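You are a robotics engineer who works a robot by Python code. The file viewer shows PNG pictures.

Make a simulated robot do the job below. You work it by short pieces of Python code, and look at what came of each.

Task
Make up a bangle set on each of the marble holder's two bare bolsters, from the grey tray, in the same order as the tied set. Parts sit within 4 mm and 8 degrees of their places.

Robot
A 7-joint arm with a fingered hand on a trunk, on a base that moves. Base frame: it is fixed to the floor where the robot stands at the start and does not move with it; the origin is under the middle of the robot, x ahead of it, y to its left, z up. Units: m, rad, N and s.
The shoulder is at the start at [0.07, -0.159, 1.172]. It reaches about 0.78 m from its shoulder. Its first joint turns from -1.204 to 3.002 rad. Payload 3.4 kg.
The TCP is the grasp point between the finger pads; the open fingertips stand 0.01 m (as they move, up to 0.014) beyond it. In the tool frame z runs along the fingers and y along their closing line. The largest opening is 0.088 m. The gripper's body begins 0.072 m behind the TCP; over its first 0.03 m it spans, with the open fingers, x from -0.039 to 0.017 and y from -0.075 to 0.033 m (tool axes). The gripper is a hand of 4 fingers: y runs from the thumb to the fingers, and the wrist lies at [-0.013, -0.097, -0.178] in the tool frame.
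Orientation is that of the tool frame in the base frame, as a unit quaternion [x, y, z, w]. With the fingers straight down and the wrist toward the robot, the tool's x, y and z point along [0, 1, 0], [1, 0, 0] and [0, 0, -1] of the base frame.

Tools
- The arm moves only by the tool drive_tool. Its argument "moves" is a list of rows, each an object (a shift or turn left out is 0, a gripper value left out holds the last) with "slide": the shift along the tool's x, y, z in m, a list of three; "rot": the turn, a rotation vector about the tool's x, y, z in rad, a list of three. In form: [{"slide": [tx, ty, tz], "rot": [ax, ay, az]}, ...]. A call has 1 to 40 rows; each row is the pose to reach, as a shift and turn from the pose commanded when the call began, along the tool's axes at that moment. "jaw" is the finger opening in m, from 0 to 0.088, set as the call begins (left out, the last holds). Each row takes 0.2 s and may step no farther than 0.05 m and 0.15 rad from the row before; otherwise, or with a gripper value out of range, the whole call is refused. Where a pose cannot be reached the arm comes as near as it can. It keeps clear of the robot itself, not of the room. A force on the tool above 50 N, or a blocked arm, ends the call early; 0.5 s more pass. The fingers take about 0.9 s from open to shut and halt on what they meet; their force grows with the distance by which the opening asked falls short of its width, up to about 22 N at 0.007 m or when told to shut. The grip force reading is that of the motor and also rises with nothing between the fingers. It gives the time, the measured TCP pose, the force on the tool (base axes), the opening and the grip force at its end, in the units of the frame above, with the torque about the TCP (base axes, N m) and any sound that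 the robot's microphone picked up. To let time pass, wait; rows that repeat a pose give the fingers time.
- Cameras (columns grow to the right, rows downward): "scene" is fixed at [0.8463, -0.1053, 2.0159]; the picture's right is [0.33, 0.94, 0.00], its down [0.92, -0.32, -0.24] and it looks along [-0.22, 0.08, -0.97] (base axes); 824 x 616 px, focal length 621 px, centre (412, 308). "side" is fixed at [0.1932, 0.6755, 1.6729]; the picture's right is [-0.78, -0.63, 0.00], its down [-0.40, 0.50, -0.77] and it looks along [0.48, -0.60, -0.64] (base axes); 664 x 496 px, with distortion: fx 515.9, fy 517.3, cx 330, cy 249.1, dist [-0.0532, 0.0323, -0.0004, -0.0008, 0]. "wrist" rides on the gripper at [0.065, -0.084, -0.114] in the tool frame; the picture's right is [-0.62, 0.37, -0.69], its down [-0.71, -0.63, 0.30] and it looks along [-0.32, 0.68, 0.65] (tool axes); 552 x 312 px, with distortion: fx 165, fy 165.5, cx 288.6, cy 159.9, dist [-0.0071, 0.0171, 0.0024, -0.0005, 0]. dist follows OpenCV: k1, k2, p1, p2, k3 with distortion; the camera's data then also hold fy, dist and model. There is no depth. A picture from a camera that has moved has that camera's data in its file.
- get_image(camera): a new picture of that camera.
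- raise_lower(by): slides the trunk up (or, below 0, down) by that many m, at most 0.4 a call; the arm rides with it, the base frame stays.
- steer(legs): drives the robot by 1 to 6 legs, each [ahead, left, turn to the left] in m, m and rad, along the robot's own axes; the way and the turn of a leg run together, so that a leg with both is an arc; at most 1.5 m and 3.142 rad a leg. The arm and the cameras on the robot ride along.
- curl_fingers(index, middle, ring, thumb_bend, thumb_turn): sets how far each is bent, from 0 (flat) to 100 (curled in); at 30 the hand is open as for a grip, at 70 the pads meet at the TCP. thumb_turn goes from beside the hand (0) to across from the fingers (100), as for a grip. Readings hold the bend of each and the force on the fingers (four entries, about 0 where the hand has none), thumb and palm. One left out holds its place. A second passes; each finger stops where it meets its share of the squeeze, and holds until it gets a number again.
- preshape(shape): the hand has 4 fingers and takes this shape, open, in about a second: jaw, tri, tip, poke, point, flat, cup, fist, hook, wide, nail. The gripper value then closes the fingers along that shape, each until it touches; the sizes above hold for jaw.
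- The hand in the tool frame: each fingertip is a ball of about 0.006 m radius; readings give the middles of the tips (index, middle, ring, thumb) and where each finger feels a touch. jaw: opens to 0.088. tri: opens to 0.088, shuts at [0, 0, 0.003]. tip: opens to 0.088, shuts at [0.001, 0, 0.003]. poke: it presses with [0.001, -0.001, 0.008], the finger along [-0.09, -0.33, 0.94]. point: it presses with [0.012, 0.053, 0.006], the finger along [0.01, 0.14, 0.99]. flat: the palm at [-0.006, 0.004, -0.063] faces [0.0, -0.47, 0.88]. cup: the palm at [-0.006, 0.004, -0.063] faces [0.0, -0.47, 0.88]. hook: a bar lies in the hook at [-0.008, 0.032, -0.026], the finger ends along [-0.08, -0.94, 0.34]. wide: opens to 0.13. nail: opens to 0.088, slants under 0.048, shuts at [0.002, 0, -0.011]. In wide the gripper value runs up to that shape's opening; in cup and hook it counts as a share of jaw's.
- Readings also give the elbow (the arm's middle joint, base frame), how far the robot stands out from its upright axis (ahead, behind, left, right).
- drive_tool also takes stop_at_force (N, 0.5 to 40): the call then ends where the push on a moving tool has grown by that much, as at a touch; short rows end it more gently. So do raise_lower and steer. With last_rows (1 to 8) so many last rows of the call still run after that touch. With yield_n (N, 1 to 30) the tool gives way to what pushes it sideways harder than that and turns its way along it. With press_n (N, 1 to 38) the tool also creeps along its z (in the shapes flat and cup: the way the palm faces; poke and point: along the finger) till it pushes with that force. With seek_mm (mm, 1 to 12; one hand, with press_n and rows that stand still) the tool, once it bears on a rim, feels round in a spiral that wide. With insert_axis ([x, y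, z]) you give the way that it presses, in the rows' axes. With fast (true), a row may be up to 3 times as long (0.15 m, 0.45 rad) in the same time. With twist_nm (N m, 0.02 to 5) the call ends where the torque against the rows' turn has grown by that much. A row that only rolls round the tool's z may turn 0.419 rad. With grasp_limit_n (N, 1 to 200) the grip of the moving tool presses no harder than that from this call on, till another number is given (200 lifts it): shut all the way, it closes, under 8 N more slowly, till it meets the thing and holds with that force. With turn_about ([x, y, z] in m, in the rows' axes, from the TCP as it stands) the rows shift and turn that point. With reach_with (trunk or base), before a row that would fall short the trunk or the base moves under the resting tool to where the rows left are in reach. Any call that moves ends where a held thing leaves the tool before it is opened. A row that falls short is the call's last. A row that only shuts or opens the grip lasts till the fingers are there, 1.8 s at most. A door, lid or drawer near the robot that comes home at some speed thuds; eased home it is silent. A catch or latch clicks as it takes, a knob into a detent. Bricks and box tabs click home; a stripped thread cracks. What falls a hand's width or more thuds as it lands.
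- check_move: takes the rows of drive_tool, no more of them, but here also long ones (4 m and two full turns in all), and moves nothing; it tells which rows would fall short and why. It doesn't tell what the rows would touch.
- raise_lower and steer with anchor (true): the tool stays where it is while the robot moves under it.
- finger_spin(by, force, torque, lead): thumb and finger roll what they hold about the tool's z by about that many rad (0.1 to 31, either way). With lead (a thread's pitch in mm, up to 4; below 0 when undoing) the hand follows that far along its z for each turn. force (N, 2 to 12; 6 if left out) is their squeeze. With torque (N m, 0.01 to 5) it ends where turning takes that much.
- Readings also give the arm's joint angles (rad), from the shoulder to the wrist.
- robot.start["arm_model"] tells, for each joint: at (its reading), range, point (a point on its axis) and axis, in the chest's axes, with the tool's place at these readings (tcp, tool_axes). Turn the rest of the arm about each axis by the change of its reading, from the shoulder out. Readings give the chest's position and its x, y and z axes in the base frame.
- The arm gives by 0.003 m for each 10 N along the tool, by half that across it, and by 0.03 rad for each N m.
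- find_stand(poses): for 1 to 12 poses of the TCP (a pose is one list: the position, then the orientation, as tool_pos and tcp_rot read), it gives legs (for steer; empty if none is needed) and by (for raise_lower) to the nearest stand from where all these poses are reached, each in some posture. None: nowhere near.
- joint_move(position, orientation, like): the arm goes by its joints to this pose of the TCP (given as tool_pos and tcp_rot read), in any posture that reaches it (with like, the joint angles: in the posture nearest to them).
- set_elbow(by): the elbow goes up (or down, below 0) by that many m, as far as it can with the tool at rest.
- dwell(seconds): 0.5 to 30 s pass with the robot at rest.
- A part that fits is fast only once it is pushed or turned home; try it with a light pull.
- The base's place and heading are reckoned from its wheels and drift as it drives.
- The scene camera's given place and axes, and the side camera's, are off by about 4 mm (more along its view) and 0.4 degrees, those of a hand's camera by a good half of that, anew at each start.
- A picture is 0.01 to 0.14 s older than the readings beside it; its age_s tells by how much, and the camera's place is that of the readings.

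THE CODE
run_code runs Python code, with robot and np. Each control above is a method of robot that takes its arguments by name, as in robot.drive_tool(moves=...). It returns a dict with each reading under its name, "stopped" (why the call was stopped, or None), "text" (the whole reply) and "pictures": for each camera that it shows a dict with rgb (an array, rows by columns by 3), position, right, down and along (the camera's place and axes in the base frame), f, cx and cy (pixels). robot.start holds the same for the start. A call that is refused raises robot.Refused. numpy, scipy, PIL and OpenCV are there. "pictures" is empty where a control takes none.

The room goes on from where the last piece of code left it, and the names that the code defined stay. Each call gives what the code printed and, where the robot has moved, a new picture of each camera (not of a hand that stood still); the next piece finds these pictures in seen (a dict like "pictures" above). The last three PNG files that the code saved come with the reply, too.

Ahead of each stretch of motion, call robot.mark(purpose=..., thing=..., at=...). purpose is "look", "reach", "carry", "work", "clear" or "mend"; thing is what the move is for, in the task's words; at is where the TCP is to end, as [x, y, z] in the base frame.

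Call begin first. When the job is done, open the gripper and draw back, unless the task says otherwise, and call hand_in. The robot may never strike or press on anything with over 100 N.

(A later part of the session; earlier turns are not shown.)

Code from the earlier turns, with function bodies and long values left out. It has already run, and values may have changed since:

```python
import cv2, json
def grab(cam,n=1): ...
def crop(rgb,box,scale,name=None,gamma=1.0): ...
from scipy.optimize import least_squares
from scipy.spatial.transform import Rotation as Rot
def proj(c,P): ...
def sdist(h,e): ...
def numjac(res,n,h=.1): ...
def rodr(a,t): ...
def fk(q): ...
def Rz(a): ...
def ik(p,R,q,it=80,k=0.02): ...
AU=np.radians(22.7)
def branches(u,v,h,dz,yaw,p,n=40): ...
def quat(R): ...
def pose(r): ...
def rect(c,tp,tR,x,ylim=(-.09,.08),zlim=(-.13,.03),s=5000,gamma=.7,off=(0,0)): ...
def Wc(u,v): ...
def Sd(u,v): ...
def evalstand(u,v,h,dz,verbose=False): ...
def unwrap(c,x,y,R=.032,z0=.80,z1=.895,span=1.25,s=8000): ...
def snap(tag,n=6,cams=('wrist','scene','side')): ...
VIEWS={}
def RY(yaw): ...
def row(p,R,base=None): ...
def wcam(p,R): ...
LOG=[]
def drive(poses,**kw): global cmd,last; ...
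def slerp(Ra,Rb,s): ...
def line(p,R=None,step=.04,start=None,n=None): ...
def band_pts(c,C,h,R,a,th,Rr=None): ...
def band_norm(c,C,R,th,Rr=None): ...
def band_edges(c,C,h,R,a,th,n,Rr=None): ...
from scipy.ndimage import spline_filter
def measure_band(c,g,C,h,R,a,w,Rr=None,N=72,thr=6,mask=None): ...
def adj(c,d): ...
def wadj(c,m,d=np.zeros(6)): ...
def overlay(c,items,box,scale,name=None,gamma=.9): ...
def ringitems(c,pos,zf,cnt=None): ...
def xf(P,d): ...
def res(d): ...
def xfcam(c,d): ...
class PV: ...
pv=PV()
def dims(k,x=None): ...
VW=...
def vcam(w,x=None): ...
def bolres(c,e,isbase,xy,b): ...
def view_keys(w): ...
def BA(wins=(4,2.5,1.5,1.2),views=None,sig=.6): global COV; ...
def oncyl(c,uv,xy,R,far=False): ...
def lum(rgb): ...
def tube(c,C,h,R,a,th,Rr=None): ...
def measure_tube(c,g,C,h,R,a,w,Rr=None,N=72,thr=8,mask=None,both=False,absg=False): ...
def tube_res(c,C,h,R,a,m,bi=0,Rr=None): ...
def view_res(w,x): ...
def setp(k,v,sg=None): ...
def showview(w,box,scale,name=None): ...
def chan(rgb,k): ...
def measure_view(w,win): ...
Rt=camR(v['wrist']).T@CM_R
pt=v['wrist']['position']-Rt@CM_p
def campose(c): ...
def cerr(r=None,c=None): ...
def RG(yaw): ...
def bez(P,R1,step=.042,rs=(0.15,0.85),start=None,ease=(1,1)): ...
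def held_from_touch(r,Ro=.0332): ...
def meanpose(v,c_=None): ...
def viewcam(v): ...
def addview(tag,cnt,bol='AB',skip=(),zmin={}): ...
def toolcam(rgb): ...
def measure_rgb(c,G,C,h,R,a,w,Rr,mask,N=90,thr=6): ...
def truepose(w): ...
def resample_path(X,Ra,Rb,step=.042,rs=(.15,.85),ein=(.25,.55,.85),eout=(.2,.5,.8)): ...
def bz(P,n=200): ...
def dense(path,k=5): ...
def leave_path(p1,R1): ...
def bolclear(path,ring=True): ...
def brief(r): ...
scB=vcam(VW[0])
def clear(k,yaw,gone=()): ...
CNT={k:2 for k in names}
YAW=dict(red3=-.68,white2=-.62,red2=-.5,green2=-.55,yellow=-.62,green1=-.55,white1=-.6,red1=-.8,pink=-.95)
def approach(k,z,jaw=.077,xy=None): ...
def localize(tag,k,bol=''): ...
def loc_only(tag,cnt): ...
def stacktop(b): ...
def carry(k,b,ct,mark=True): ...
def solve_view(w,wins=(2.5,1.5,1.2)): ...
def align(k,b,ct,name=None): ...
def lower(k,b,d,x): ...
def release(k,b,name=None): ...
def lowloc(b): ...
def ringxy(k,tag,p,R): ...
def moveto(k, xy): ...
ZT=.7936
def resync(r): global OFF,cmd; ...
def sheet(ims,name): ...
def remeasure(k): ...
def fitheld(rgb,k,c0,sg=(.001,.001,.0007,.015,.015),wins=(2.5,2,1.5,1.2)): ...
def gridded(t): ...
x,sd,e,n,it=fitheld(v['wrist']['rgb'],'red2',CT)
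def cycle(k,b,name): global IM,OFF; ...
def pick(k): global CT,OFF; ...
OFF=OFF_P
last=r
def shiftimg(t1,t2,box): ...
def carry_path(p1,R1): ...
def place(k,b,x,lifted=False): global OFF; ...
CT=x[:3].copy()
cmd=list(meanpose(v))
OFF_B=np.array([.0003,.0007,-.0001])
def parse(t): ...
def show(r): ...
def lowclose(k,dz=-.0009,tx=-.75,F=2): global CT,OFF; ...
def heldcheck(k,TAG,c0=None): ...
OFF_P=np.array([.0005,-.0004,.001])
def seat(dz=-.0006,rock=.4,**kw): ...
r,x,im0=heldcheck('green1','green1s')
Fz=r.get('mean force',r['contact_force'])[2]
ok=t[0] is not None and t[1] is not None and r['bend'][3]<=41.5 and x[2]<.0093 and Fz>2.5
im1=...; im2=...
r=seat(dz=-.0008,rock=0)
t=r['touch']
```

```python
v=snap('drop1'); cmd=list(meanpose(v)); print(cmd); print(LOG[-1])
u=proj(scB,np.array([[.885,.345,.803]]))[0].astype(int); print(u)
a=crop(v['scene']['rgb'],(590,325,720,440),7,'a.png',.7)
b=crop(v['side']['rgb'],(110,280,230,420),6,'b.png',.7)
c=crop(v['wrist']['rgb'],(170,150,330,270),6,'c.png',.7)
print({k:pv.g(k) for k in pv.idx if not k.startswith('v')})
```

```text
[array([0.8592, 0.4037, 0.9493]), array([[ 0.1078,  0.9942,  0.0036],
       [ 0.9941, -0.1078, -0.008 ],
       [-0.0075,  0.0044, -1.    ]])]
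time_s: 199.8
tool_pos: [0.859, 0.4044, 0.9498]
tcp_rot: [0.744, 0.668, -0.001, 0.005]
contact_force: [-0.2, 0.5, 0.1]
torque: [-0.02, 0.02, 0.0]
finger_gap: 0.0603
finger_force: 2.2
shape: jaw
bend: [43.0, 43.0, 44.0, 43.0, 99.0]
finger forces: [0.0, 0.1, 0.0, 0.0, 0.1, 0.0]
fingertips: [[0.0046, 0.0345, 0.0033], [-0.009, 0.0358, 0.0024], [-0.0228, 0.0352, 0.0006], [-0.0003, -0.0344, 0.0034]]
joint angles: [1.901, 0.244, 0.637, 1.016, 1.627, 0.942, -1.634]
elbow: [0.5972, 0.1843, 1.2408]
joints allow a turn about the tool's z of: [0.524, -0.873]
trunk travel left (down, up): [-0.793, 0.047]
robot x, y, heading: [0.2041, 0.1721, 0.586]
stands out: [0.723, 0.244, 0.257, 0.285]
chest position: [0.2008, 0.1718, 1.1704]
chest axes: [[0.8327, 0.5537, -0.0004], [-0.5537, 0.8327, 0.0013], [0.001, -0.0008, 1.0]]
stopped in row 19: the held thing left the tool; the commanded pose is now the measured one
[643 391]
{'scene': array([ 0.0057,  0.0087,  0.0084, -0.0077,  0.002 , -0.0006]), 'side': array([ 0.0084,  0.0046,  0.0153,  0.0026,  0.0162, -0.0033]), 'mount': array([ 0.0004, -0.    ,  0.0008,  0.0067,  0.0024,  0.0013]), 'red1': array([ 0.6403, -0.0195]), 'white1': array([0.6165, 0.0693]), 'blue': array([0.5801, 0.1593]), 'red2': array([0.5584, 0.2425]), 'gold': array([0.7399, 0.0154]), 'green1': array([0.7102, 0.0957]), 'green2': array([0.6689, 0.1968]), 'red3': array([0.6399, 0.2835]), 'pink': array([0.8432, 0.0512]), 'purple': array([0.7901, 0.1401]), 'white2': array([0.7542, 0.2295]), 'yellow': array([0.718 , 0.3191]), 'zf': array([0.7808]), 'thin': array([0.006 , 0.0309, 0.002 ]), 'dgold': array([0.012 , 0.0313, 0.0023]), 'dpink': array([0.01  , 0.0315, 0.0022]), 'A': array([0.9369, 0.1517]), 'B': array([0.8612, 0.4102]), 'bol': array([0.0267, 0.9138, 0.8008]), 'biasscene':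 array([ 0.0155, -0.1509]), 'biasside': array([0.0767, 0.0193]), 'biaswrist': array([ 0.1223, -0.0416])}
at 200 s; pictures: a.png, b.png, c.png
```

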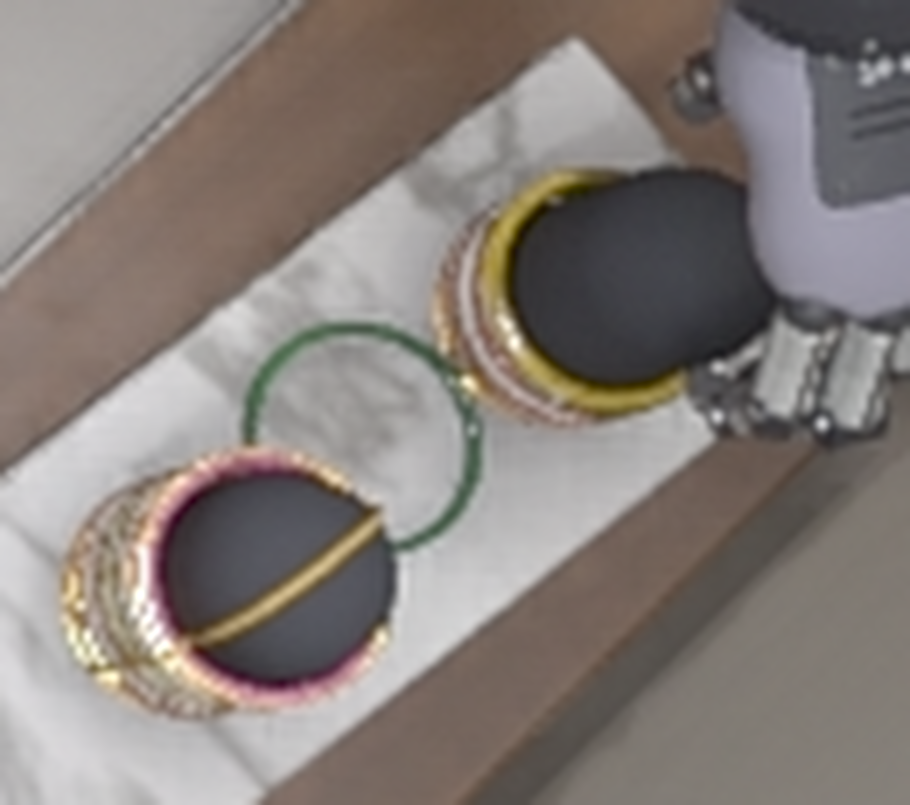

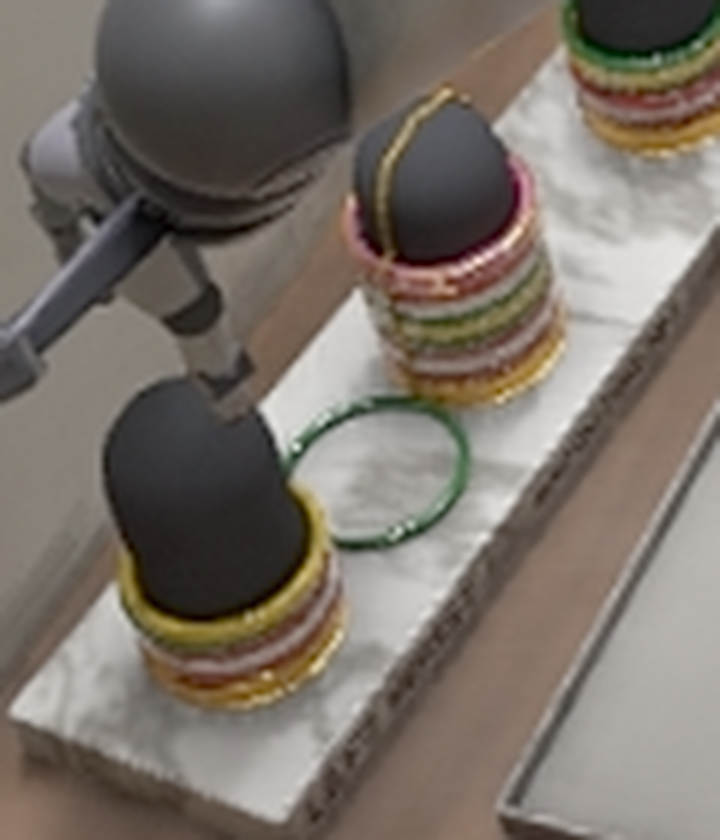

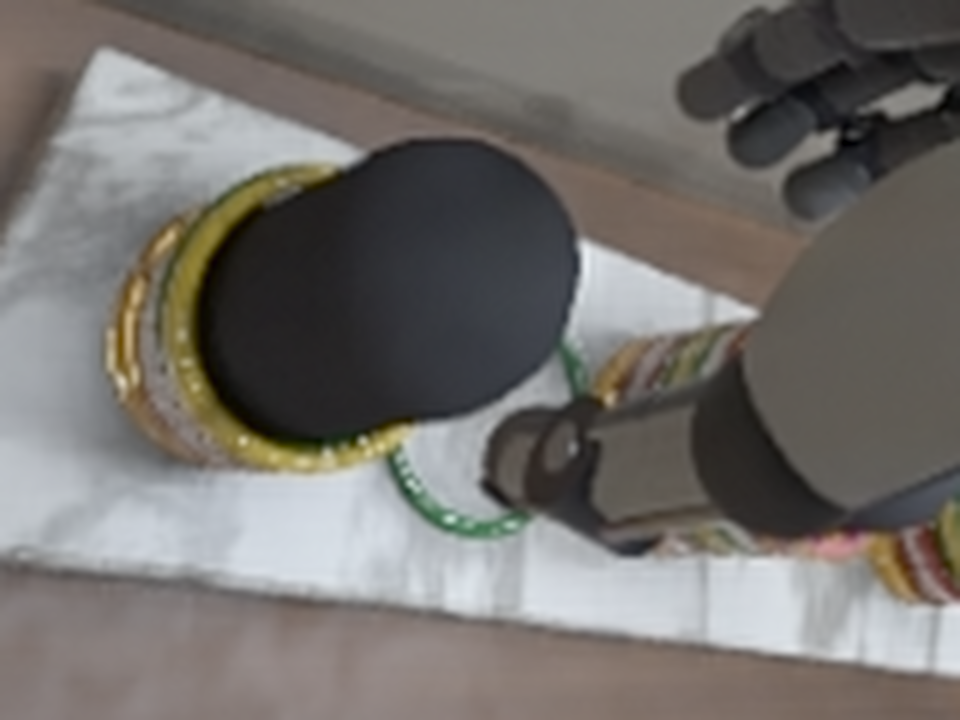

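```python
def f(t):
    if t is None: return '-'
    return t.replace('0.0','').replace(' ','')
for i,t in enumerate(LOG):
    d=parse(t)
    if 'tool_pos' not in d or i<2: continue
    p=eval(d['tool_pos'])
    tt=d.get('touch')
    if tt:
        tt=eval(tt.replace('-,','None,').replace(', -]',', None]'))
        tt=[None if a is None else (round(a[1]*1000,1),round(a[2]*1000,1)) for a in tt]
    st=[k for k in d if 'stop' in k]
    if tt or st: print(i,d['time_s'],'z',p[2],'Fz',eval(d.get('mean force',d['contact_force']))[2],'gap',d['finger_gap'],[int(b) for b in eval(d['bend'])[:4]],[eval(d['finger forces'])[j] for j in (0,1,2,4)],d['finger_force'],tt,st)
```

```text
0.9333 Fz -0.8 gap 0.0596 [42, 42, 46, 43] [1.8, 1.1, 0.6, 3.4] 3.9 [(32.8, 2.3), (32.8, 2.6), (29.9, 0.6), (-32.3, 1.9)] []
12 34.9 z 0.8634 Fz 0.0 gap 0.0596 [42, 42, 46, 43] [1.9, 1.2, 0.6, 3.5] 3.9 [(33.8, 2.9), (33.3, 2.7), (28.8, -0.7), (-31.7, 1.9)] []
15 41.8 z 0.7979 Fz 0.1 gap 0.0606 [43, 42, 47, 42] [2.4, 1.0, 0.5, 3.8] 3.8 [(32.4, 2.2), (32.5, 2.7), (27.5, 0.8), (-34.1, 1.9)] []
16 42.8 z 0.8174 Fz -0.5 gap 0.0604 [43, 42, 47, 43] [2.4, 1.0, 0.4, 3.8] 4.1 [(32.0, 2.8), (31.6, 3.4), (28.9, 1.0), (-33.5, 1.6)] []
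17 46.1 z 0.9328 Fz -0.4 gap 0.0603 [43, 42, 47, 43] [2.4, 1.1, 0.4, 3.7] 3.6 [(31.8, 2.4), (32.0, 2.8), (27.6, 1.0), (-34.6, 1.9)] []
18 48.0 z 0.8633 Fz -0.7 gap 0.0611 [42, 42, 47, 42] [2.6, 1.1, 0.7, 4.1] 4.1 [(33.3, 3.2), (31.6, 2.6), (27.7, 1.1), (-32.9, 2.1)] []
21 53.4 z 0.7945 Fz 2.9 gap 0.0769 [35, 35, 35, 35] [0.0, 2.6, 0.1, 0.1] 0.0 [None, (45.8, 10.0), None, None] []
22 55.1 z 0.7936 Fz 1.63 gap 0.0601 [43, 42, 47, 42] [3.1, 1.1, 0.3, 3.1] 3.7 [(32.2, 4.9), (37.0, 8.9), None, (-34.0, 3.9)] []
23 56.4 z 0.8048 Fz -0.1 gap 0.056 [44, 44, 44, 45] [0.1, 0.0, 0.0, 0.0] 0.0 None ['stopped in row 4']
25 58.3 z 0.7931 Fz -0.4 gap 0.0755 [35, 36, 36, 35] [0.0, 0.0, 0.0, 0.3] 0.1 [None, None, None, (-44.6, 8.7)] []
26 59.6 z 0.7932 Fz 2.39 gap 0.0633 [42, 42, 48, 41] [1.1, 2.1, 0.1, 3.2] 2.6 [(30.8, 3.9), (35.4, 8.4), None, (-37.6, 4.9)] []
27 61.3 z 0.8073 Fz 0.4 gap 0.0634 [42, 42, 48, 41] [1.0, 1.2, 0.2, 2.4] 2.7 [(31.9, 3.9), (32.3, 4.4), None, (-34.0, 3.5)] []
28 64.3 z 0.9377 Fz -0.2 gap 0.0635 [42, 43, 48, 41] [1.2, 1.1, 0.1, 2.1] 3.5 [(32.0, 5.4), (31.9, 3.9), None, (-33.3, 2.8)] []
29 66.5 z 0.8631 Fz -1.4 gap 0.0635 [42, 43, 48, 41] [1.0, 1.1, 0.0, 2.0] 3.0 [(32.3, 4.4), (32.8, 4.8), None, (-34.3, 3.3)] []
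32 72.1 z 0.7973 Fz -0.24 gap 0.0616 [42, 41, 46, 43] [1.3, 1.3, 0.0, 2.6] 2.9 [(32.6, 3.3), (32.7, 3.2), None, (-33.1, 1.8)] []
33 74.9 z 0.9348 Fz 0.4 gap 0.0644 [42, 41, 46, 40] [1.2, 1.4, 0.1, 2.9] 3.2 [(32.2, 2.1), (32.4, 2.9), None, (-32.2, 3.6)] []
34 76.9 z 0.8631 Fz -0.5 gap 0.0622 [42, 41, 46, 42] [1.5, 1.6, 0.1, 3.1] 3.2 [(32.4, 3.3), (32.8, 3.7), None, (-32.8, 2.8)] []
37 82.8 z 0.7949 Fz 1.61 gap 0.0632 [43, 41, 48, 40] [2.1, 0.7, 0.0, 4.9] 3.3 [(31.7, 4.1), (33.3, 4.5), None, (-38.0, 6.0)] []
38 86.2 z 0.934 Fz 0.5 gap 0.0634 [43, 41, 48, 40] [1.7, 0.7, 0.1, 2.8] 3.2 [(32.4, 4.7), (33.4, 5.5), None, (-34.6, 4.1)] []
39 88.2 z 0.8683 Fz -0.8 gap 0.057 [46, 43, 48, 44] [0.0, 0.0, 0.1, 0.3] 3.4 [None, None, None, (-27.8, 2.0)] ['stopped in row 7']
42 94.6 z 0.7972 Fz -0.24 gap 0.0624 [42, 42, 47, 41] [1.8, 0.6, 0.0, 2.6] 2.8 [(31.6, 2.4), (31.4, 3.2), None, (-34.1, 1.8)] []
43 98.4 z 0.9319 Fz -0.2 gap 0.0645 [42, 42, 47, 40] [1.9, 0.4, 0.0, 2.4] 2.9 [(32.6, 3.2), (32.3, 3.3), None, (-34.2, 2.2)] []
44 100.2 z 0.8615 Fz 0.0 gap 0.0648 [42, 42, 47, 39] [1.8, 0.5, 0.0, 2.4] 3.1 [(32.1, 2.6), (31.2, 2.8), None, (-33.3, 2.9)] []
47 106.9 z 0.7922 Fz 3.79 gap 0.0655 [42, 42, 48, 39] [0.8, 1.3, 0.0, 5.0] 1.3 [(32.3, 4.0), (36.1, 8.7), None, (-43.9, 8.0)] []
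48 108.3 z 0.8042 Fz 0.7 gap 0.0657 [42, 43, 48, 38] [0.8, 0.5, 0.0, 1.6] 2.1 [(32.6, 2.7), (31.5, 3.7), None, (-34.1, 2.8)] []
49 112.4 z 0.9362 Fz -0.7 gap 0.0656 [42, 43, 48, 38] [0.9, 0.4, 0.1, 1.4] 2.1 [(31.6, 4.1), (30.5, 4.1), None, (-33.9, 4.1)] []
50 114.3 z 0.8634 Fz -0.5 gap 0.0656 [42, 43, 48, 38] [0.8, 0.5, 0.1, 1.3] 1.8 [(31.7, 3.7), (31.5, 4.0), None, (-35.0, 4.2)] []
53 120.8 z 0.7973 Fz 0.4 gap 0.0625 [41, 41, 46, 42] [1.8, 0.9, 0.4, 3.0] 2.9 [(33.3, 3.4), (33.4, 2.9), (28.0, 0.8), (-33.4, 2.6)] []
54 123.9 z 0.9331 Fz 0.8 gap 0.0624 [41, 41, 46, 42] [1.6, 1.0, 0.2, 2.7] 3.4 [(33.3, 3.5), (32.5, 3.4), None, (-32.6, 2.9)] []
55 126.0 z 0.8639 Fz 0.8 gap 0.0624 [41, 41, 46, 42] [1.6, 0.9, 0.2, 2.6] 3.4 [(33.1, 3.0), (33.1, 2.9), None, (-33.1, 2.8)] []
58 131.8 z 0.7933 Fz 2.33 gap 0.0612 [42, 41, 47, 43] [1.4, 1.5, 0.0, 2.6] 2.3 [(31.6, 4.7), (39.3, 10.4), None, (-38.7, 6.1)] []
59 133.5 z 0.8211 Fz 0.2 gap 0.0566 [44, 43, 44, 45] [0.0, 0.0, 0.1, 0.0] 0.1 None ['stopped in row 7']
60 134.8 z 0.7932 Fz 0.5 gap 0.0728 [37, 36, 36, 37] [0.0, 0.6, 0.0, 0.1] 0.1 [None, (45.0, 9.4), None, None] []
61 135.6 z 0.7932 Fz 0.76 gap 0.0611 [42, 40, 46, 43] [1.5, 0.7, 0.3, 2.0] 2.0 [(32.7, 3.6), (36.6, 8.0), None, (-33.0, 3.4)] []
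62 136.3 z 0.7934 Fz -0.9 gap 0.0599 [42, 41, 47, 43] [1.7, 0.6, 0.2, 2.5] 1.8 [(32.0, 3.6), (32.4, 4.6), None, (-33.4, 3.5)] []
63 137.0 z 0.7931 Fz 2.3 gap 0.0599 [42, 41, 47, 44] [1.6, 0.6, 0.1, 4.9] 2.1 [(32.2, 3.9), (33.0, 4.5), None, (-39.2, 5.6)] []
64 137.8 z 0.7933 Fz 3.37 gap 0.0625 [42, 41, 47, 41] [1.4, 0.6, 0.2, 6.0] 1.1 [(31.7, 4.4), (33.5, 4.2), None, (-40.0, 6.8)] []
65 139.7 z 0.8046 Fz -0.3 gap 0.0629 [42, 41, 47, 41] [1.1, 0.5, 0.1, 1.8] 1.8 [(31.7, 3.2), (31.9, 4.4), None, (-34.2, 4.2)] []
66 142.9 z 0.9351 Fz 0.6 gap 0.0628 [42, 41, 47, 41] [1.0, 0.6, 0.0, 1.6] 1.2 [(32.5, 4.3), (33.2, 4.3), None, (-32.8, 4.7)] []
67 145.6 z 0.8625 Fz -0.4 gap 0.0627 [42, 42, 47, 41] [1.1, 0.5, 0.0, 1.6] 1.1 [(31.5, 4.1), (33.4, 3.7), None, (-33.2, 3.9)] []
70 151.4 z 0.7976 Fz 0.04 gap 0.0588 [44, 42, 48, 43] [2.5, 1.0, 0.4, 3.9] 2.8 [(31.3, 2.9), (31.6, 3.2), (25.7, 2.6), (-35.2, 2.5)] []
71 154.6 z 0.9334 Fz -0.4 gap 0.0589 [44, 42, 48, 43] [2.4, 1.1, 0.3, 3.8] 2.9 [(31.2, 2.8), (31.8, 2.8), (25.8, 1.8), (-35.1, 2.4)] []
72 156.4 z 0.8631 Fz -0.1 gap 0.0589 [44, 42, 48, 43] [2.4, 1.0, 0.3, 3.6] 3.0 [(31.6, 2.8), (32.4, 3.2), (25.6, 1.6), (-35.5, 2.4)] []
75 162.7 z 0.7932 Fz 1.04 gap 0.0598 [42, 40, 46, 44] [1.5, 0.2, 0.0, 1.6] 1.5 [(32.9, 4.2), None, None, (-32.6, 3.2)] []
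76 163.2 z 0.7929 Fz 3.5 gap 0.0598 [42, 40, 46, 44] [1.7, 1.2, 0.0, 2.9] 1.3 [(33.1, 4.0), (39.1, 9.1), None, (-37.7, 5.0)] []
77 163.9 z 0.7929 Fz 2.37 gap 0.0598 [42, 40, 46, 44] [1.7, 0.8, 0.1, 2.1] 0.6 [(33.2, 3.2), (37.1, 7.9), None, (-34.9, 3.4)] []
78 164.6 z 0.7932 Fz 0.89 gap 0.0598 [42, 40, 46, 44] [1.6, 0.3, 0.0, 1.3] 1.0 [(32.7, 4.2), None, None, (-32.7, 3.1)] []
79 165.3 z 0.7947 Fz -0.1 gap 0.0598 [42, 40, 46, 44] [1.1, 0.0, 0.1, 1.2] 0.9 [(32.7, 5.3), None, None, (-32.3, 4.1)] []
80 166.8 z 0.7932 Fz 4.0 gap 0.0604 [42, 41, 46, 42] [1.3, 1.2, 0.0, 2.9] 3.0 [(32.0, 3.6), (33.2, 3.6), None, (-37.7, 5.0)] []
81 168.0 z 0.806 Fz 0.3 gap 0.061 [42, 41, 46, 42] [0.6, 0.5, 0.0, 1.2] 1.2 [(32.1, 5.1), (32.6, 5.1), None, (-34.3, 4.2)] []
82 169.9 z 0.7941 Fz 1.9 gap 0.0611 [42, 42, 46, 43] [0.4, 2.0, 0.0, 1.7] 2.2 [(31.2, 3.6), (34.6, 7.2), None, (-33.9, 3.0)] ['stopped in row 5']
83 170.4 z 0.794 Fz 3.9 gap 0.0611 [42, 42, 46, 43] [0.6, 3.1, 0.0, 1.3] 1.7 [(31.6, 3.9), (36.2, 7.6), None, (-33.8, 3.3)] []
84 171.0 z 0.7938 Fz 5.3 gap 0.0614 [42, 42, 46, 43] [0.6, 1.6, 0.0, 5.0] 3.5 [(31.7, 3.9), (34.8, 6.7), None, (-41.8, 7.5)] []
85 172.3 z 0.8052 Fz -0.2 gap 0.0615 [42, 41, 46, 43] [0.5, 0.4, 0.1, 1.0] 0.9 [(32.2, 4.2), (32.0, 4.7), None, (-33.9, 3.6)] []
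86 176.6 z 0.9339 Fz -0.6 gap 0.0615 [42, 42, 46, 43] [0.4, 0.4, 0.0, 0.8] 0.6 [(32.7, 3.9), (32.3, 5.3), None, (-34.4, 4.3)] []
87 178.2 z 0.8847 Fz 0.2 gap 0.0598 [43, 42, 46, 43] [0.1, 0.0, 0.1, 0.0] 0.1 None ['stopped in row 7']
90 183.8 z 0.7983 Fz 0.38 gap 0.0632 [40, 39, 45, 42] [1.4, 1.6, 0.3, 3.4] 2.8 [(34.3, 3.5), (35.0, 2.3), None, (-31.9, 3.3)] []
91 186.9 z 0.9335 Fz -0.2 gap 0.0633 [40, 40, 45, 42] [1.6, 1.4, 0.0, 2.8] 3.4 [(33.4, 3.0), (34.8, 3.3), None, (-32.5, 3.3)] []
92 188.8 z 0.8626 Fz 0.4 gap 0.0633 [40, 40, 45, 42] [1.6, 1.4, 0.0, 2.9] 3.2 [(34.3, 3.0), (35.4, 2.8), None, (-31.4, 2.3)] []
95 194.4 z 0.7941 Fz 1.5 gap 0.0639 [43, 41, 47, 41] [1.3, 0.4, 0.2, 3.2] 2.0 [(30.9, 3.9), (33.2, 4.1), None, (-38.1, 5.3)] []
96 195.0 z 0.7941 Fz 2.1 gap 0.0643 [42, 41, 47, 41] [1.5, 0.9, 0.3, 2.2] 1.7 [(31.3, 4.4), (34.2, 5.6), None, (-34.6, 3.3)] []
97 195.5 z 0.7939 Fz 3.2 gap 0.0643 [42, 41, 47, 40] [1.4, 2.1, 0.3, 2.6] 1.8 [(32.7, 4.8), (36.6, 8.5), None, (-34.9, 2.8)] []
98 199.8 z 0.9498 Fz 0.1 gap 0.0603 [43, 43, 44, 43] [0.0, 0.1, 0.0, 0.1] 2.2 None ['stopped in row 19']
at 200 s; pictures: none, as the robot has not moved
```

```python
A_,B_=pv.g('A'),pv.g('B'); M_=(A_+B_)/2; ur=(B_-A_)/np.linalg.norm(B_-A_); un=np.array([ur[1],-ur[0]])   # un points to the wall
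mid=(M_+B_)/2; print('mid',mid,ur,un)
h,Rr,a=dims('green1'); zc=pv.g('bol')[2]+h/2
def occl(c,P,cyls):
    o=np.zeros(len(P),bool); s=np.linspace(0,.25,126)
    for i,q in enumerate(P):
        d=c['position']-q; d/=np.linalg.norm(d); Q=q+s[:,None]*d
        for xy,rr,zt in cyls: o[i]|=((np.linalg.norm(Q[:,:2]-xy,axis=1)<rr)&(Q[:,2]<zt)).any()
    return o
CY=[(M_,.037,.873),(M_,.030,.916),(B_,.037,.845),(B_,.029,.914)]
res={}
for w,cam in ((VW[0],'scene'),(VW[1],'side')):
    c=dict(vcam(w)); c['position']=np.array(c['position']); c['rgb']=rgb=grab(cam,4)['rgb']; g=spline_filter(-lum(rgb).astype(float),3); x=mid.copy()
    for win in (3,2,1.5,1.2):
        m=measure_tube(c,g,np.r_[x,zc],h,Rr,a,win,N=90,both=cam=='scene')
        oc=occl(c,np.c_[x[0]+Rr*np.cos(m[0]),x[1]+Rr*np.sin(m[0]),np.full(90,zc)],CY); m[3][0]&=~oc; m[3][1]&=~oc
        o=least_squares(lambda d:tube_res(c,np.r_[x+d*1e-3,zc],h,Rr,a,m),[0,0],loss='cauchy',f_scale=.4); x=x+o.x*1e-3
    print(cam,x,'along row, toward wall',np.round([(x-mid)@ur*1000,(x-mid)@un*1000],1),len(o.fun),np.median(np.abs(o.fun)).round(2)); res[cam]=x
    th=np.linspace(0,6.283,60); circ=lambda xy,r,z:np.c_[xy[0]+r*np.cos(th),xy[1]+r*np.sin(th),np.full(60,z)]
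    it=[(proj(c,circ(x,.031,zc)),(255,0,0)),(proj(c,circ(M_,.0315,.8708)),(0,255,255)),(proj(c,circ(B_,.031,.8428)),(0,0,255)),(proj(c,circ(B_,.0336,.801)),(0,0,255)),(proj(c,circ(M_,.0336,.801)),(0,255,255))]
    for dd,z in ((-.05,.8008),(.05,.8008),(.085,.778),(.1,.778)):
        it.append((proj(c,np.array([np.r_[mid+un*dd+ur*s,z] for s in np.arange(-.12,.121,.005)])),(255,0,255)))
    overlay(c,it,(590,325,720,440) if cam=='scene' else (100,280,230,420),7,cam+'.png',.7)
```

```text
mid [0.8801 0.3456] [-0.2811  0.9597] [0.9597 0.2811]
scene [0.8758 0.3445] along row, toward wall [ 0.2 -4.4] 107 0.1
side [0.8748 0.3448] along row, toward wall [ 0.8 -5.3] 64 0.43
at 200 s; pictures: scene.png, side.png
```

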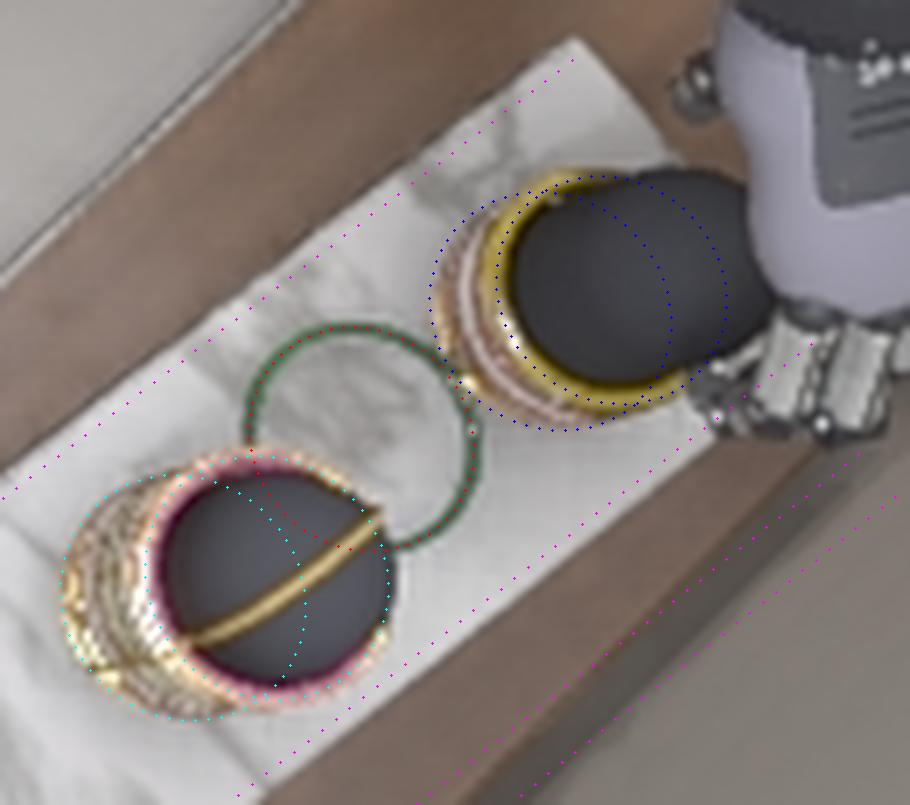

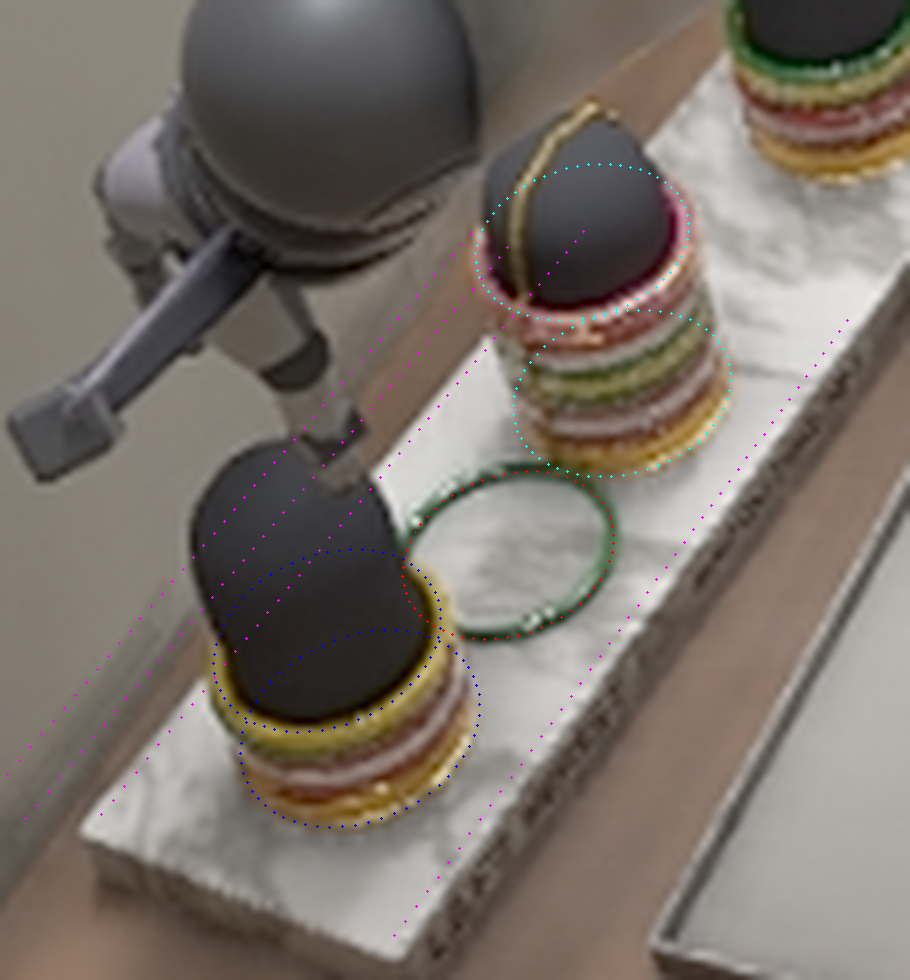

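```python
k='green1'; XY=.7*res['scene']+.3*res['side']; ZM=ZT+pv.g('bol')[2]-pv.g('zf')[0]; print(XY,ZM,AU)
YM=-.05; OFF=OFF_B.copy(); CT=np.array([-.0043,-.0025,.0088])
R=RY(YM)@Rot.from_rotvec(np.radians([-.7,-.1,0])).as_matrix()
p=np.r_[XY,0]-R@CT-OFF; p[2]=ZM+.0015-OFF[2]
print('tied set in tool',np.round(R.T@(np.r_[M_,.871]-p-OFF)*1000,1),'B in tool',np.round(R.T@(np.r_[B_,.843]-p-OFF)*1000,1))
p0=cmd[0]; a=np.r_[p[:2],.895]
X=np.vstack([bz([p0,np.r_[p[:2],.95],a],40),bz([a,p+[0,0,.012]],40)[1:]])
path=resample_path(X,cmd[1],R,step=.026,rs=(.0,.55),eout=(.6,.85))+[(p+[0,0,.005],R),(p+[0,0,.001],R),(p,R)]
def boxclear(path):
    pts=np.array([[x,y,z] for x in(-.039,.02) for y in np.arange(-.06,.061,.005) for z in np.arange(-.109,-.049,.005) if z<=-.063+(y-.004)*.53+.004])
    m=[1,1]
    for q,Rq in path:
        Q=q+OFF+pts@Rq.T
        for j,b in enumerate((M_,B_)):
            d=np.sqrt(np.sum((Q[:,:2]-b)**2,1)+np.maximum(0,Q[:,2]-(.9138-.0267))**2)-.0267
            zt=.871 if j==0 else .843
            d2=np.hypot(np.maximum(0,np.linalg.norm(Q[:,:2]-b,axis=1)-.034),np.maximum(0,Q[:,2]-zt))
            m[j]=min(m[j],d.min(),d2.min())
    return np.round(np.array(m)*1000,1)
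print(len(path),bolclear(dense(path),False),boxclear(dense(path)))
ck=robot.check_move(moves=[row(*q) for q in path])['text']; print(ck)
assert 'every row is in reach' in ck and boxclear(dense(path)).min()>3 and bolclear(dense(path),False)>.003
robot.mark(purpose='mend',thing='green bangle that fell on the marble holder',at=[float(a) for a in p+OFF])
r=drive(path,jaw=.074); show(r)
def bolloc(tag,b='B'):
    v=snap(tag); v['pose']=meanpose(v,cmd); addview(tag,{},bol=b,zmin={b:stacktop(b)+.006}); w=VW.pop(); pv.sg[pv.idx['v'+tag][:3]]=.0008
    r0=solve_view(w); p,R=truepose(w); print('bolster pts',len(r0),np.median(np.abs(r0)).round(2),'tool',p,'tool-cmd',np.round((p-cmd[0])*1000,1)); return v,p,R
v,pt,Rt=bolloc('M1')
c0=Rt.T@(np.r_[XY,zc]-pt); x,sd,e,n,it=fitheld(v['wrist']['rgb'],k,c0); print('expected',np.round(c0*1000,1),'fit',np.round(x*1000,1),sd,e,n)
im=overlay(v['wrist'],it,(195,125,345,265),6,'a.png',.6)
b=crop(v['side']['rgb'],(100,260,230,420),6,'b.png',.7)
```

```text
[0.8755 0.3446] 0.8135571294516071 0.3961897402027128
tied set in tool [-72.3  -1.2 -55.8] B in tool [ 62.2   6.7 -28. ]
12 0.0263 [ 3.  15.5]
every row is in reach
fingertips at the last pose, as now bent (base frame): [[0.907, 0.365, 0.812], [0.913, 0.352, 0.813], [0.916, 0.339, 0.816], [0.843, 0.337, 0.812]]
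Traceback (most recent call last):
  File "code90", line 22, in <module>
    assert 'every row is in reach' in ck and boxclear(dense(path)).min()>3 and bolclear(dense(path),False)>.003
           ^^^^^^^^^^^^^^^^^^^^^^^^^^^^^^^^^^^^^^^^^^^^^^^^^^^^^^^^^^^^^^^^^^^^^^^^^^^^^^^^^^^^^^^^^^^^^^^^^^^^
AssertionError
at 200 s; pictures: scene, wrist, side
```

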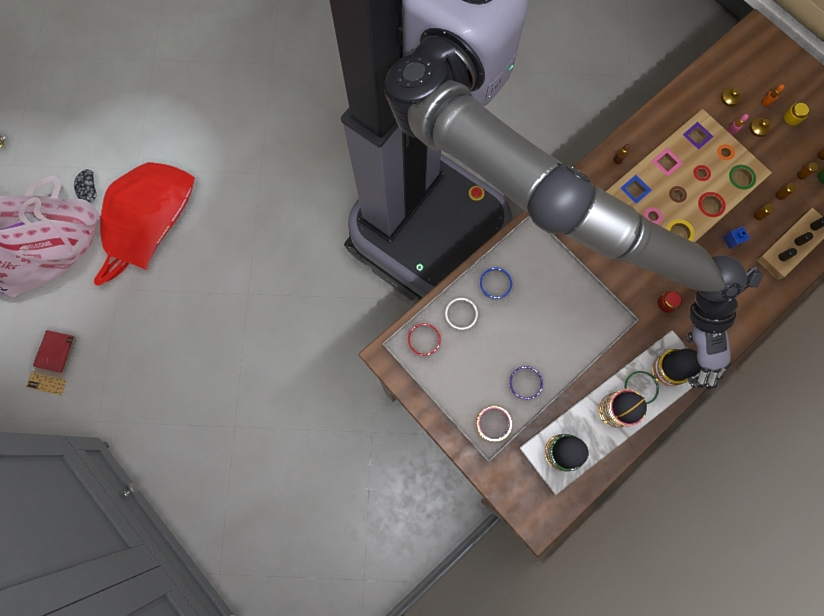

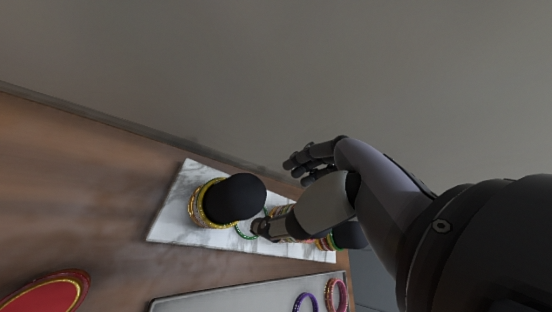

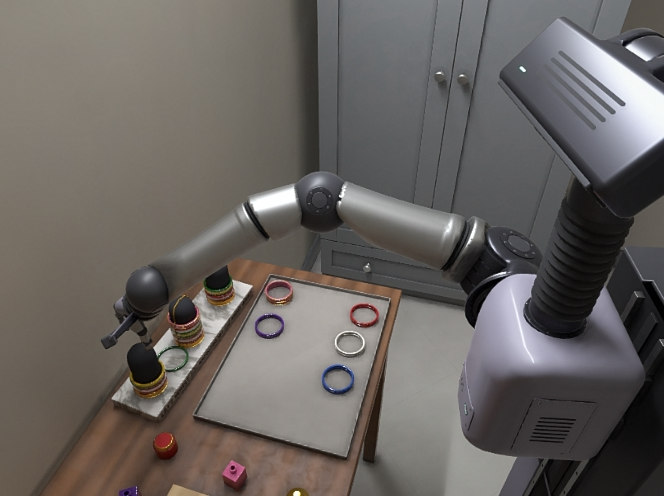

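```python
robot.mark(purpose='mend',thing='green bangle that fell on the marble holder',at=[float(a) for a in p+OFF])
r=drive(path,jaw=.074); show(r)
def bolloc(tag,b='B'):
    v=snap(tag); v['pose']=meanpose(v,cmd); addview(tag,{},bol=b,zmin={b:stacktop(b)+.006}); w=VW.pop(); pv.sg[pv.idx['v'+tag][:3]]=.0008
    r0=solve_view(w); p,R=truepose(w); print('bolster pts',len(r0),np.median(np.abs(r0)).round(2),'tool',p,'tool-cmd',np.round((p-cmd[0])*1000,1),'tilt',np.round(np.degrees(Rot.from_matrix(RY(YM).T@R).as_rotvec()),2)); return v,p,R
v,pt,Rt=bolloc('M1')
c0=Rt.T@(np.r_[XY,zc]-pt); x,sd,e,n,it=fitheld(v['wrist']['rgb'],k,c0); print('expected',np.round(c0*1000,1),'fit',np.round(x*1000,1),sd,e,n)
im=overlay(v['wrist'],it,(195,125,345,265),6,'a.png',.6)
b=crop(v['side']['rgb'],(100,260,230,420),6,'b.png',.7)
```

```text
Traceback (most recent call last):
  File "code91", line 2, in <module>
    r=drive(path,jaw=.074); show(r)
  File "code17", line 15, in drive
    r=robot.drive_tool(moves=rows,**kw); last=r; LOG.append(r['text'])
Refused: row 4 steps farther than a row can; nothing moved
at 200 s; pictures: scene, wrist, side
```

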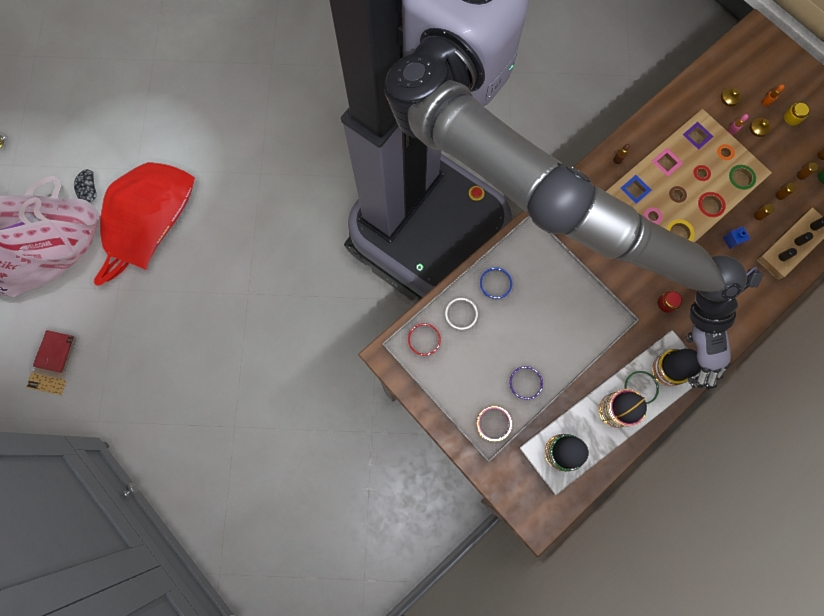

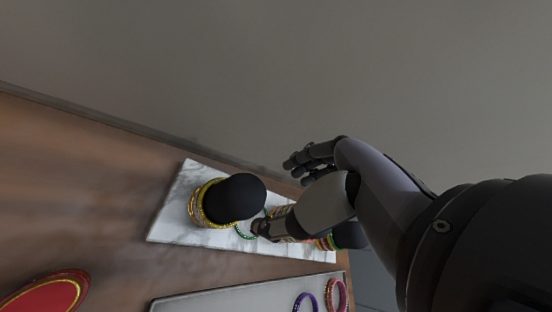

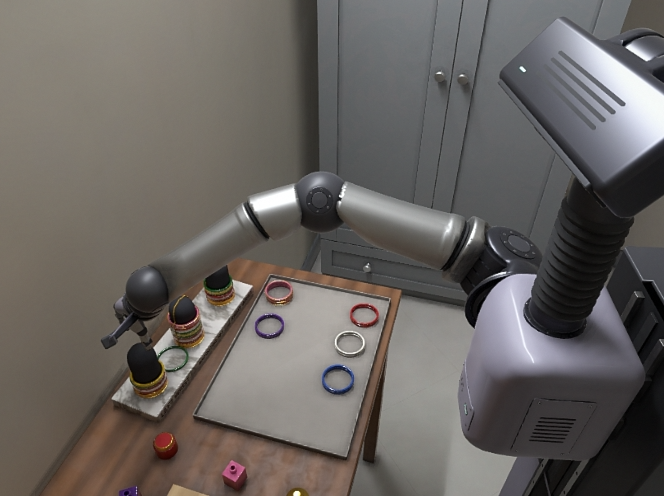

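```python
fr=[.12,.36,.63,.87,1]+[1]*20
path=[(q[0],slerp(cmd[1],R,fr[i])) for i,q in enumerate(path)]
print([np.round(q[0],3).tolist() for q in path],bolclear(dense(path),False),boxclear(dense(path)))
assert boxclear(dense(path)).min()>2.5
r=drive(path,jaw=.074); show(r)
def bolloc(tag,b='B'):
    v=snap(tag); v['pose']=meanpose(v,cmd); addview(tag,{},bol=b,zmin={b:stacktop(b)+.006}); w=VW.pop(); pv.sg[pv.idx['v'+tag][:3]]=.0008
    r0=solve_view(w); p,R=truepose(w); print('bolster pts',len(r0),np.median(np.abs(r0)).round(2),'tool',p,'tool-cmd',np.round((p-cmd[0])*1000,1),'tilt',np.round(np.degrees(Rot.from_matrix(RY(YM).T@R).as_rotvec()),2)); return v,p,R
v,pt,Rt=bolloc('M1')
c0=Rt.T@(np.r_[XY,zc]-pt); x,sd,e,n,it=fitheld(v['wrist']['rgb'],k,c0); print('expected',np.round(c0*1000,1),'fit',np.round(x*1000,1),sd,e,n)
im=overlay(v['wrist'],it,(195,125,345,265),6,'a.png',.6)
b=crop(v['side']['rgb'],(100,260,230,420),6,'b.png',.7)
```

```text
[[0.861, 0.398, 0.949], [0.864, 0.387, 0.948], [0.87, 0.37, 0.942], [0.874, 0.355, 0.926], [0.876, 0.349, 0.904], [0.876, 0.349, 0.882], [0.876, 0.349, 0.86], [0.876, 0.349, 0.841], [0.876, 0.349, 0.827], [0.876, 0.349, 0.82], [0.876, 0.349, 0.816], [0.876, 0.349, 0.815]] 0.0263 [ 3.  15.5]
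t 202.5 stop None pos [0.8753 0.3484 0.8147] err [-0.7 -0.4 -0.5] rot [-0.002  0.002 -0.001] F [0.3, 0.4, -0.1] gap 0.0759 ff [0.0, 0.0, 0.0, 0.0, 0.2, 0.0] trunk 0.047 q4 1.037
   bend [36.0, 37.0, 36.0, 35.0, 98.0] ff [0.0, 0.0, 0.0, 0.0, 0.2, 0.0] touch None tips [[43.1, 3.5], [43.6, 2.9], [43.6, 0.4], [-43.5, 3.2]]
bolster pts 41 0.1 tool [0.8761 0.349  0.8147] tool-cmd [ 0.1  0.2 -0.4] tilt [-0.55 -0.21  0.05]
expected [-3.9 -2.1 11. ] fit [-3.9 -1.2 10.4 -4.7  8.3] [0.0002 0.0004 0.0006 0.0073 0.0087] 0.20340528654644885 100
at 203 s; pictures: scene, wrist, side, a.png, b.png
```

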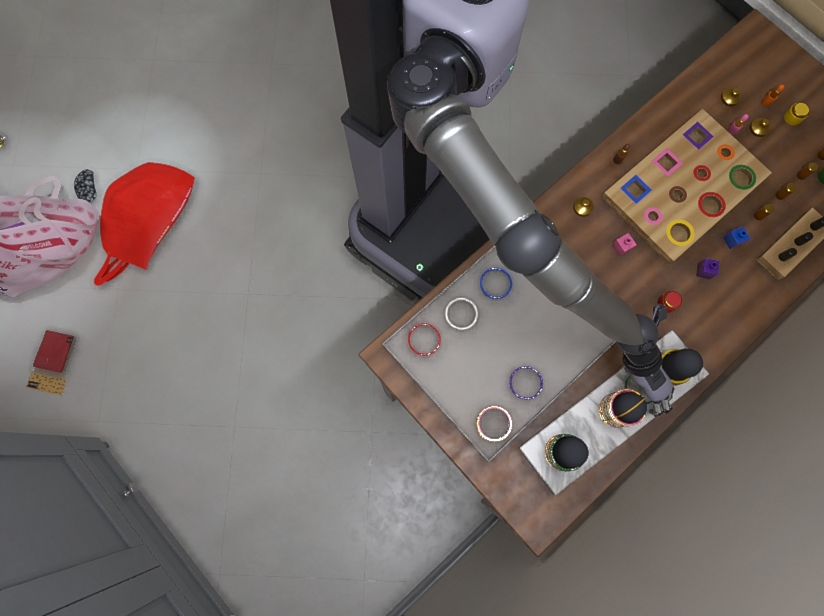

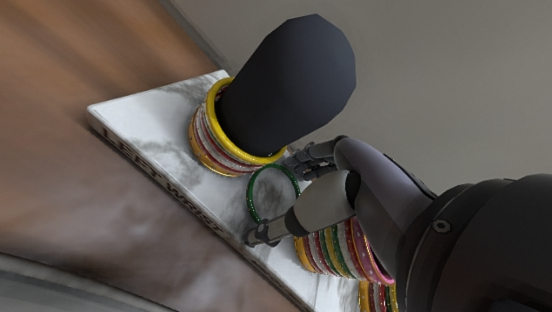

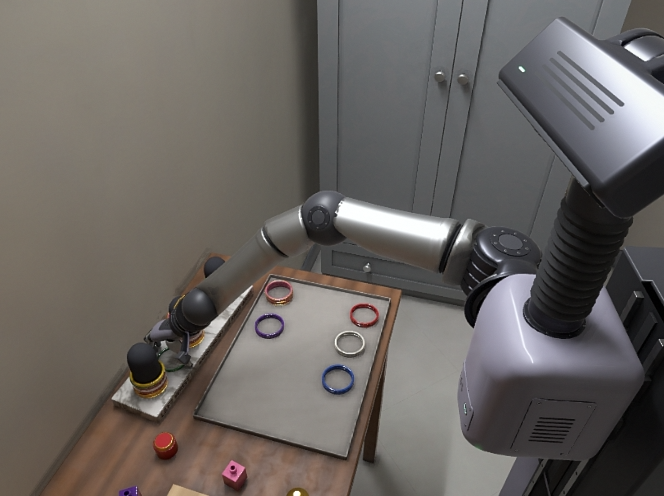

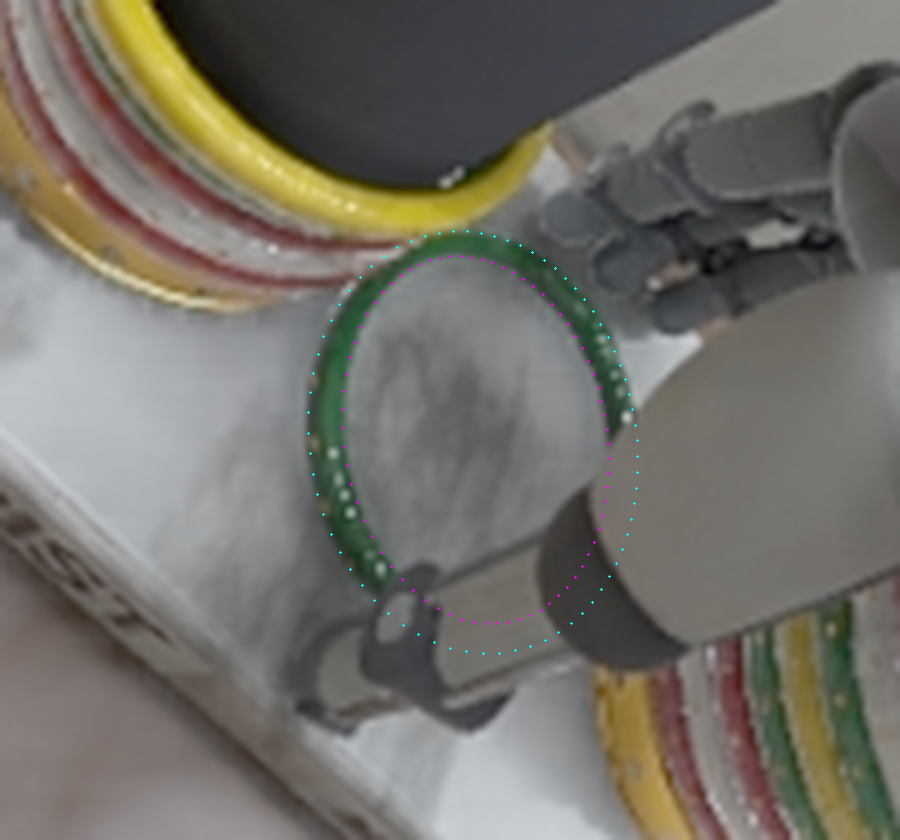

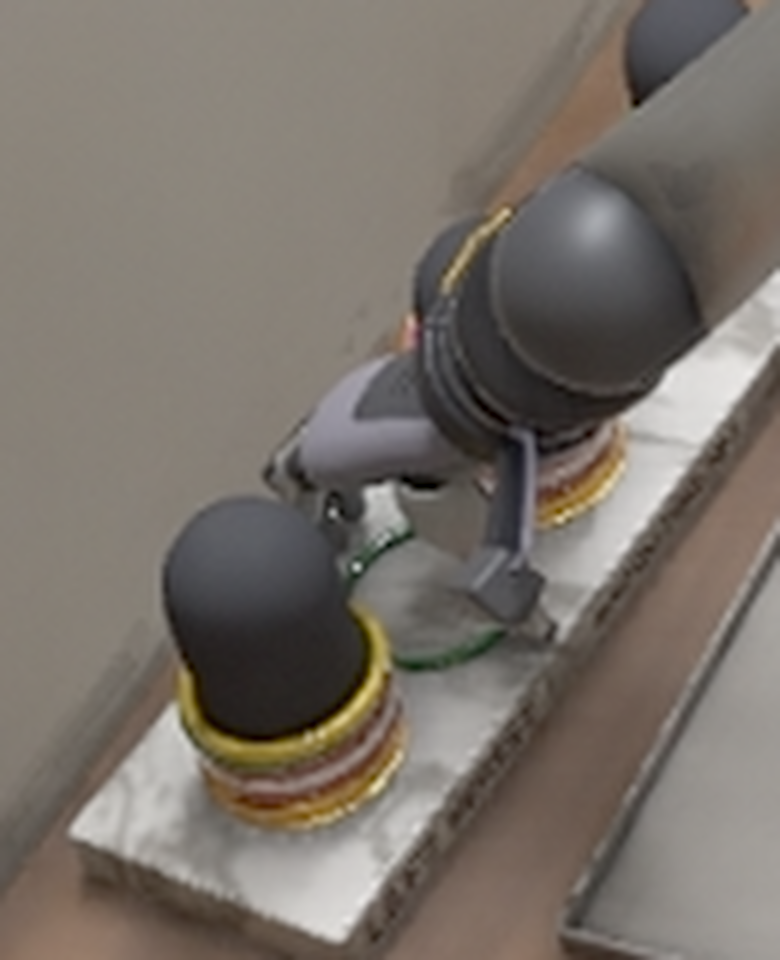

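```python
robot.mark(purpose='mend',thing='green bangle that fell on the marble holder',at=[float(a) for a in cmd[0]+np.r_[-un*.022+ur*.001,0]])
p1=cmd[0]+np.r_[-un*.022+ur*.001,0]; R0=cmd[1]
Rp=RY(YM)@Rot.from_rotvec(np.radians([-2.7,-.05,0])).as_matrix()
path=line(p1,n=5)
# pitch about the finger tips once the thumb is past the edge; finger tips end about 0.5 mm over the marble
ft=np.array([-.009,.038,.009]); p2=p1+R0@ft-Rp@ft; p2[:2]=p1[:2]; p2[2]-=.0005
path+=[((p1+p2)/2,slerp(R0,Rp,.5)),(p2,Rp)]
print(boxclear(dense(path)),p2-p1)
r=drive(path); show(r); assert r['stopped'] is None
v=snap('M2',cams=('wrist',)); x,sd,e,n,it=fitheld(v['wrist']['rgb'],k,np.array([-.003,.005,.009]),wins=(4,3,2,1.5,1.2)); print('fit',np.round(x*1000,1),e,n)
im=overlay(v['wrist'],it,(195,125,345,265),6,'b.png',.6)
assert abs(x[0]+.003)<.003 and x[1]>.001
r=drive([tuple(cmd)],jaw=.058,grasp_limit_n=2); show(r)
CT=np.array([-.003,-.0013,.0075]); r,x,im0=heldcheck(k,'M3')
```

```text
[ 0.8 13.1] [ 0.      0.     -0.0018]
t 204.4 stop None pos [0.8538 0.3438 0.8122] err [-0.8  0.2 -1.1] rot [ 0.001  0.002 -0.004] F [0.0, -0.2, 0.0] gap 0.0764 ff [0.0, 0.0, 0.0, 0.1, 0.1, 0.0] trunk 0.047 q4 1.223
   bend [36.0, 36.0, 36.0, 35.0, 98.0] ff [0.0, 0.0, 0.0, 0.1, 0.1, 0.0] touch None tips [[43.1, 3.5], [43.6, 2.9], [43.6, 0.4], [-44.2, 3.1]]
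fit [-3.   5.1  9.3  8.4 -3.2] 0.47092258022291844 77
t 205.7 stop None pos [0.8537 0.344  0.8123] err [-0.9  0.4 -1. ] rot [ 0.001  0.002 -0.004] F [0.13, 0.08, 0.4] gap 0.0608 ff [0.8, 1.4, 0.6, 0.0, 2.3, 0.0] trunk 0.047 q4 1.223
    {'touch': [[0.002, 0.0311, 0.0036], [-0.0088, 0.032, 0.0053], [-0.0215, 0.0278, 0.0029], [0.0007, -0.0354, 0.0024]]}
   bend [43.0, 43.0, 47.0, 42.0, 98.0] ff [0.8, 1.4, 0.6, 0.0, 2.3, 0.0] touch [[0.002, 0.0311, 0.0036], [-0.0088, 0.032, 0.0053], [-0.0215, 0.0278, 0.0029], [0.0007, -0.0354, 0.0024]] tips [[35.0, 3.6], [35.7, 3.8], [31.4, 1.1], [-40.0, 2.2]]
   held [-2.5  0.1  7.5 10.2 15.6] 0.62 77
at 206 s; pictures: scene, wrist, side, b.png, a.png
```

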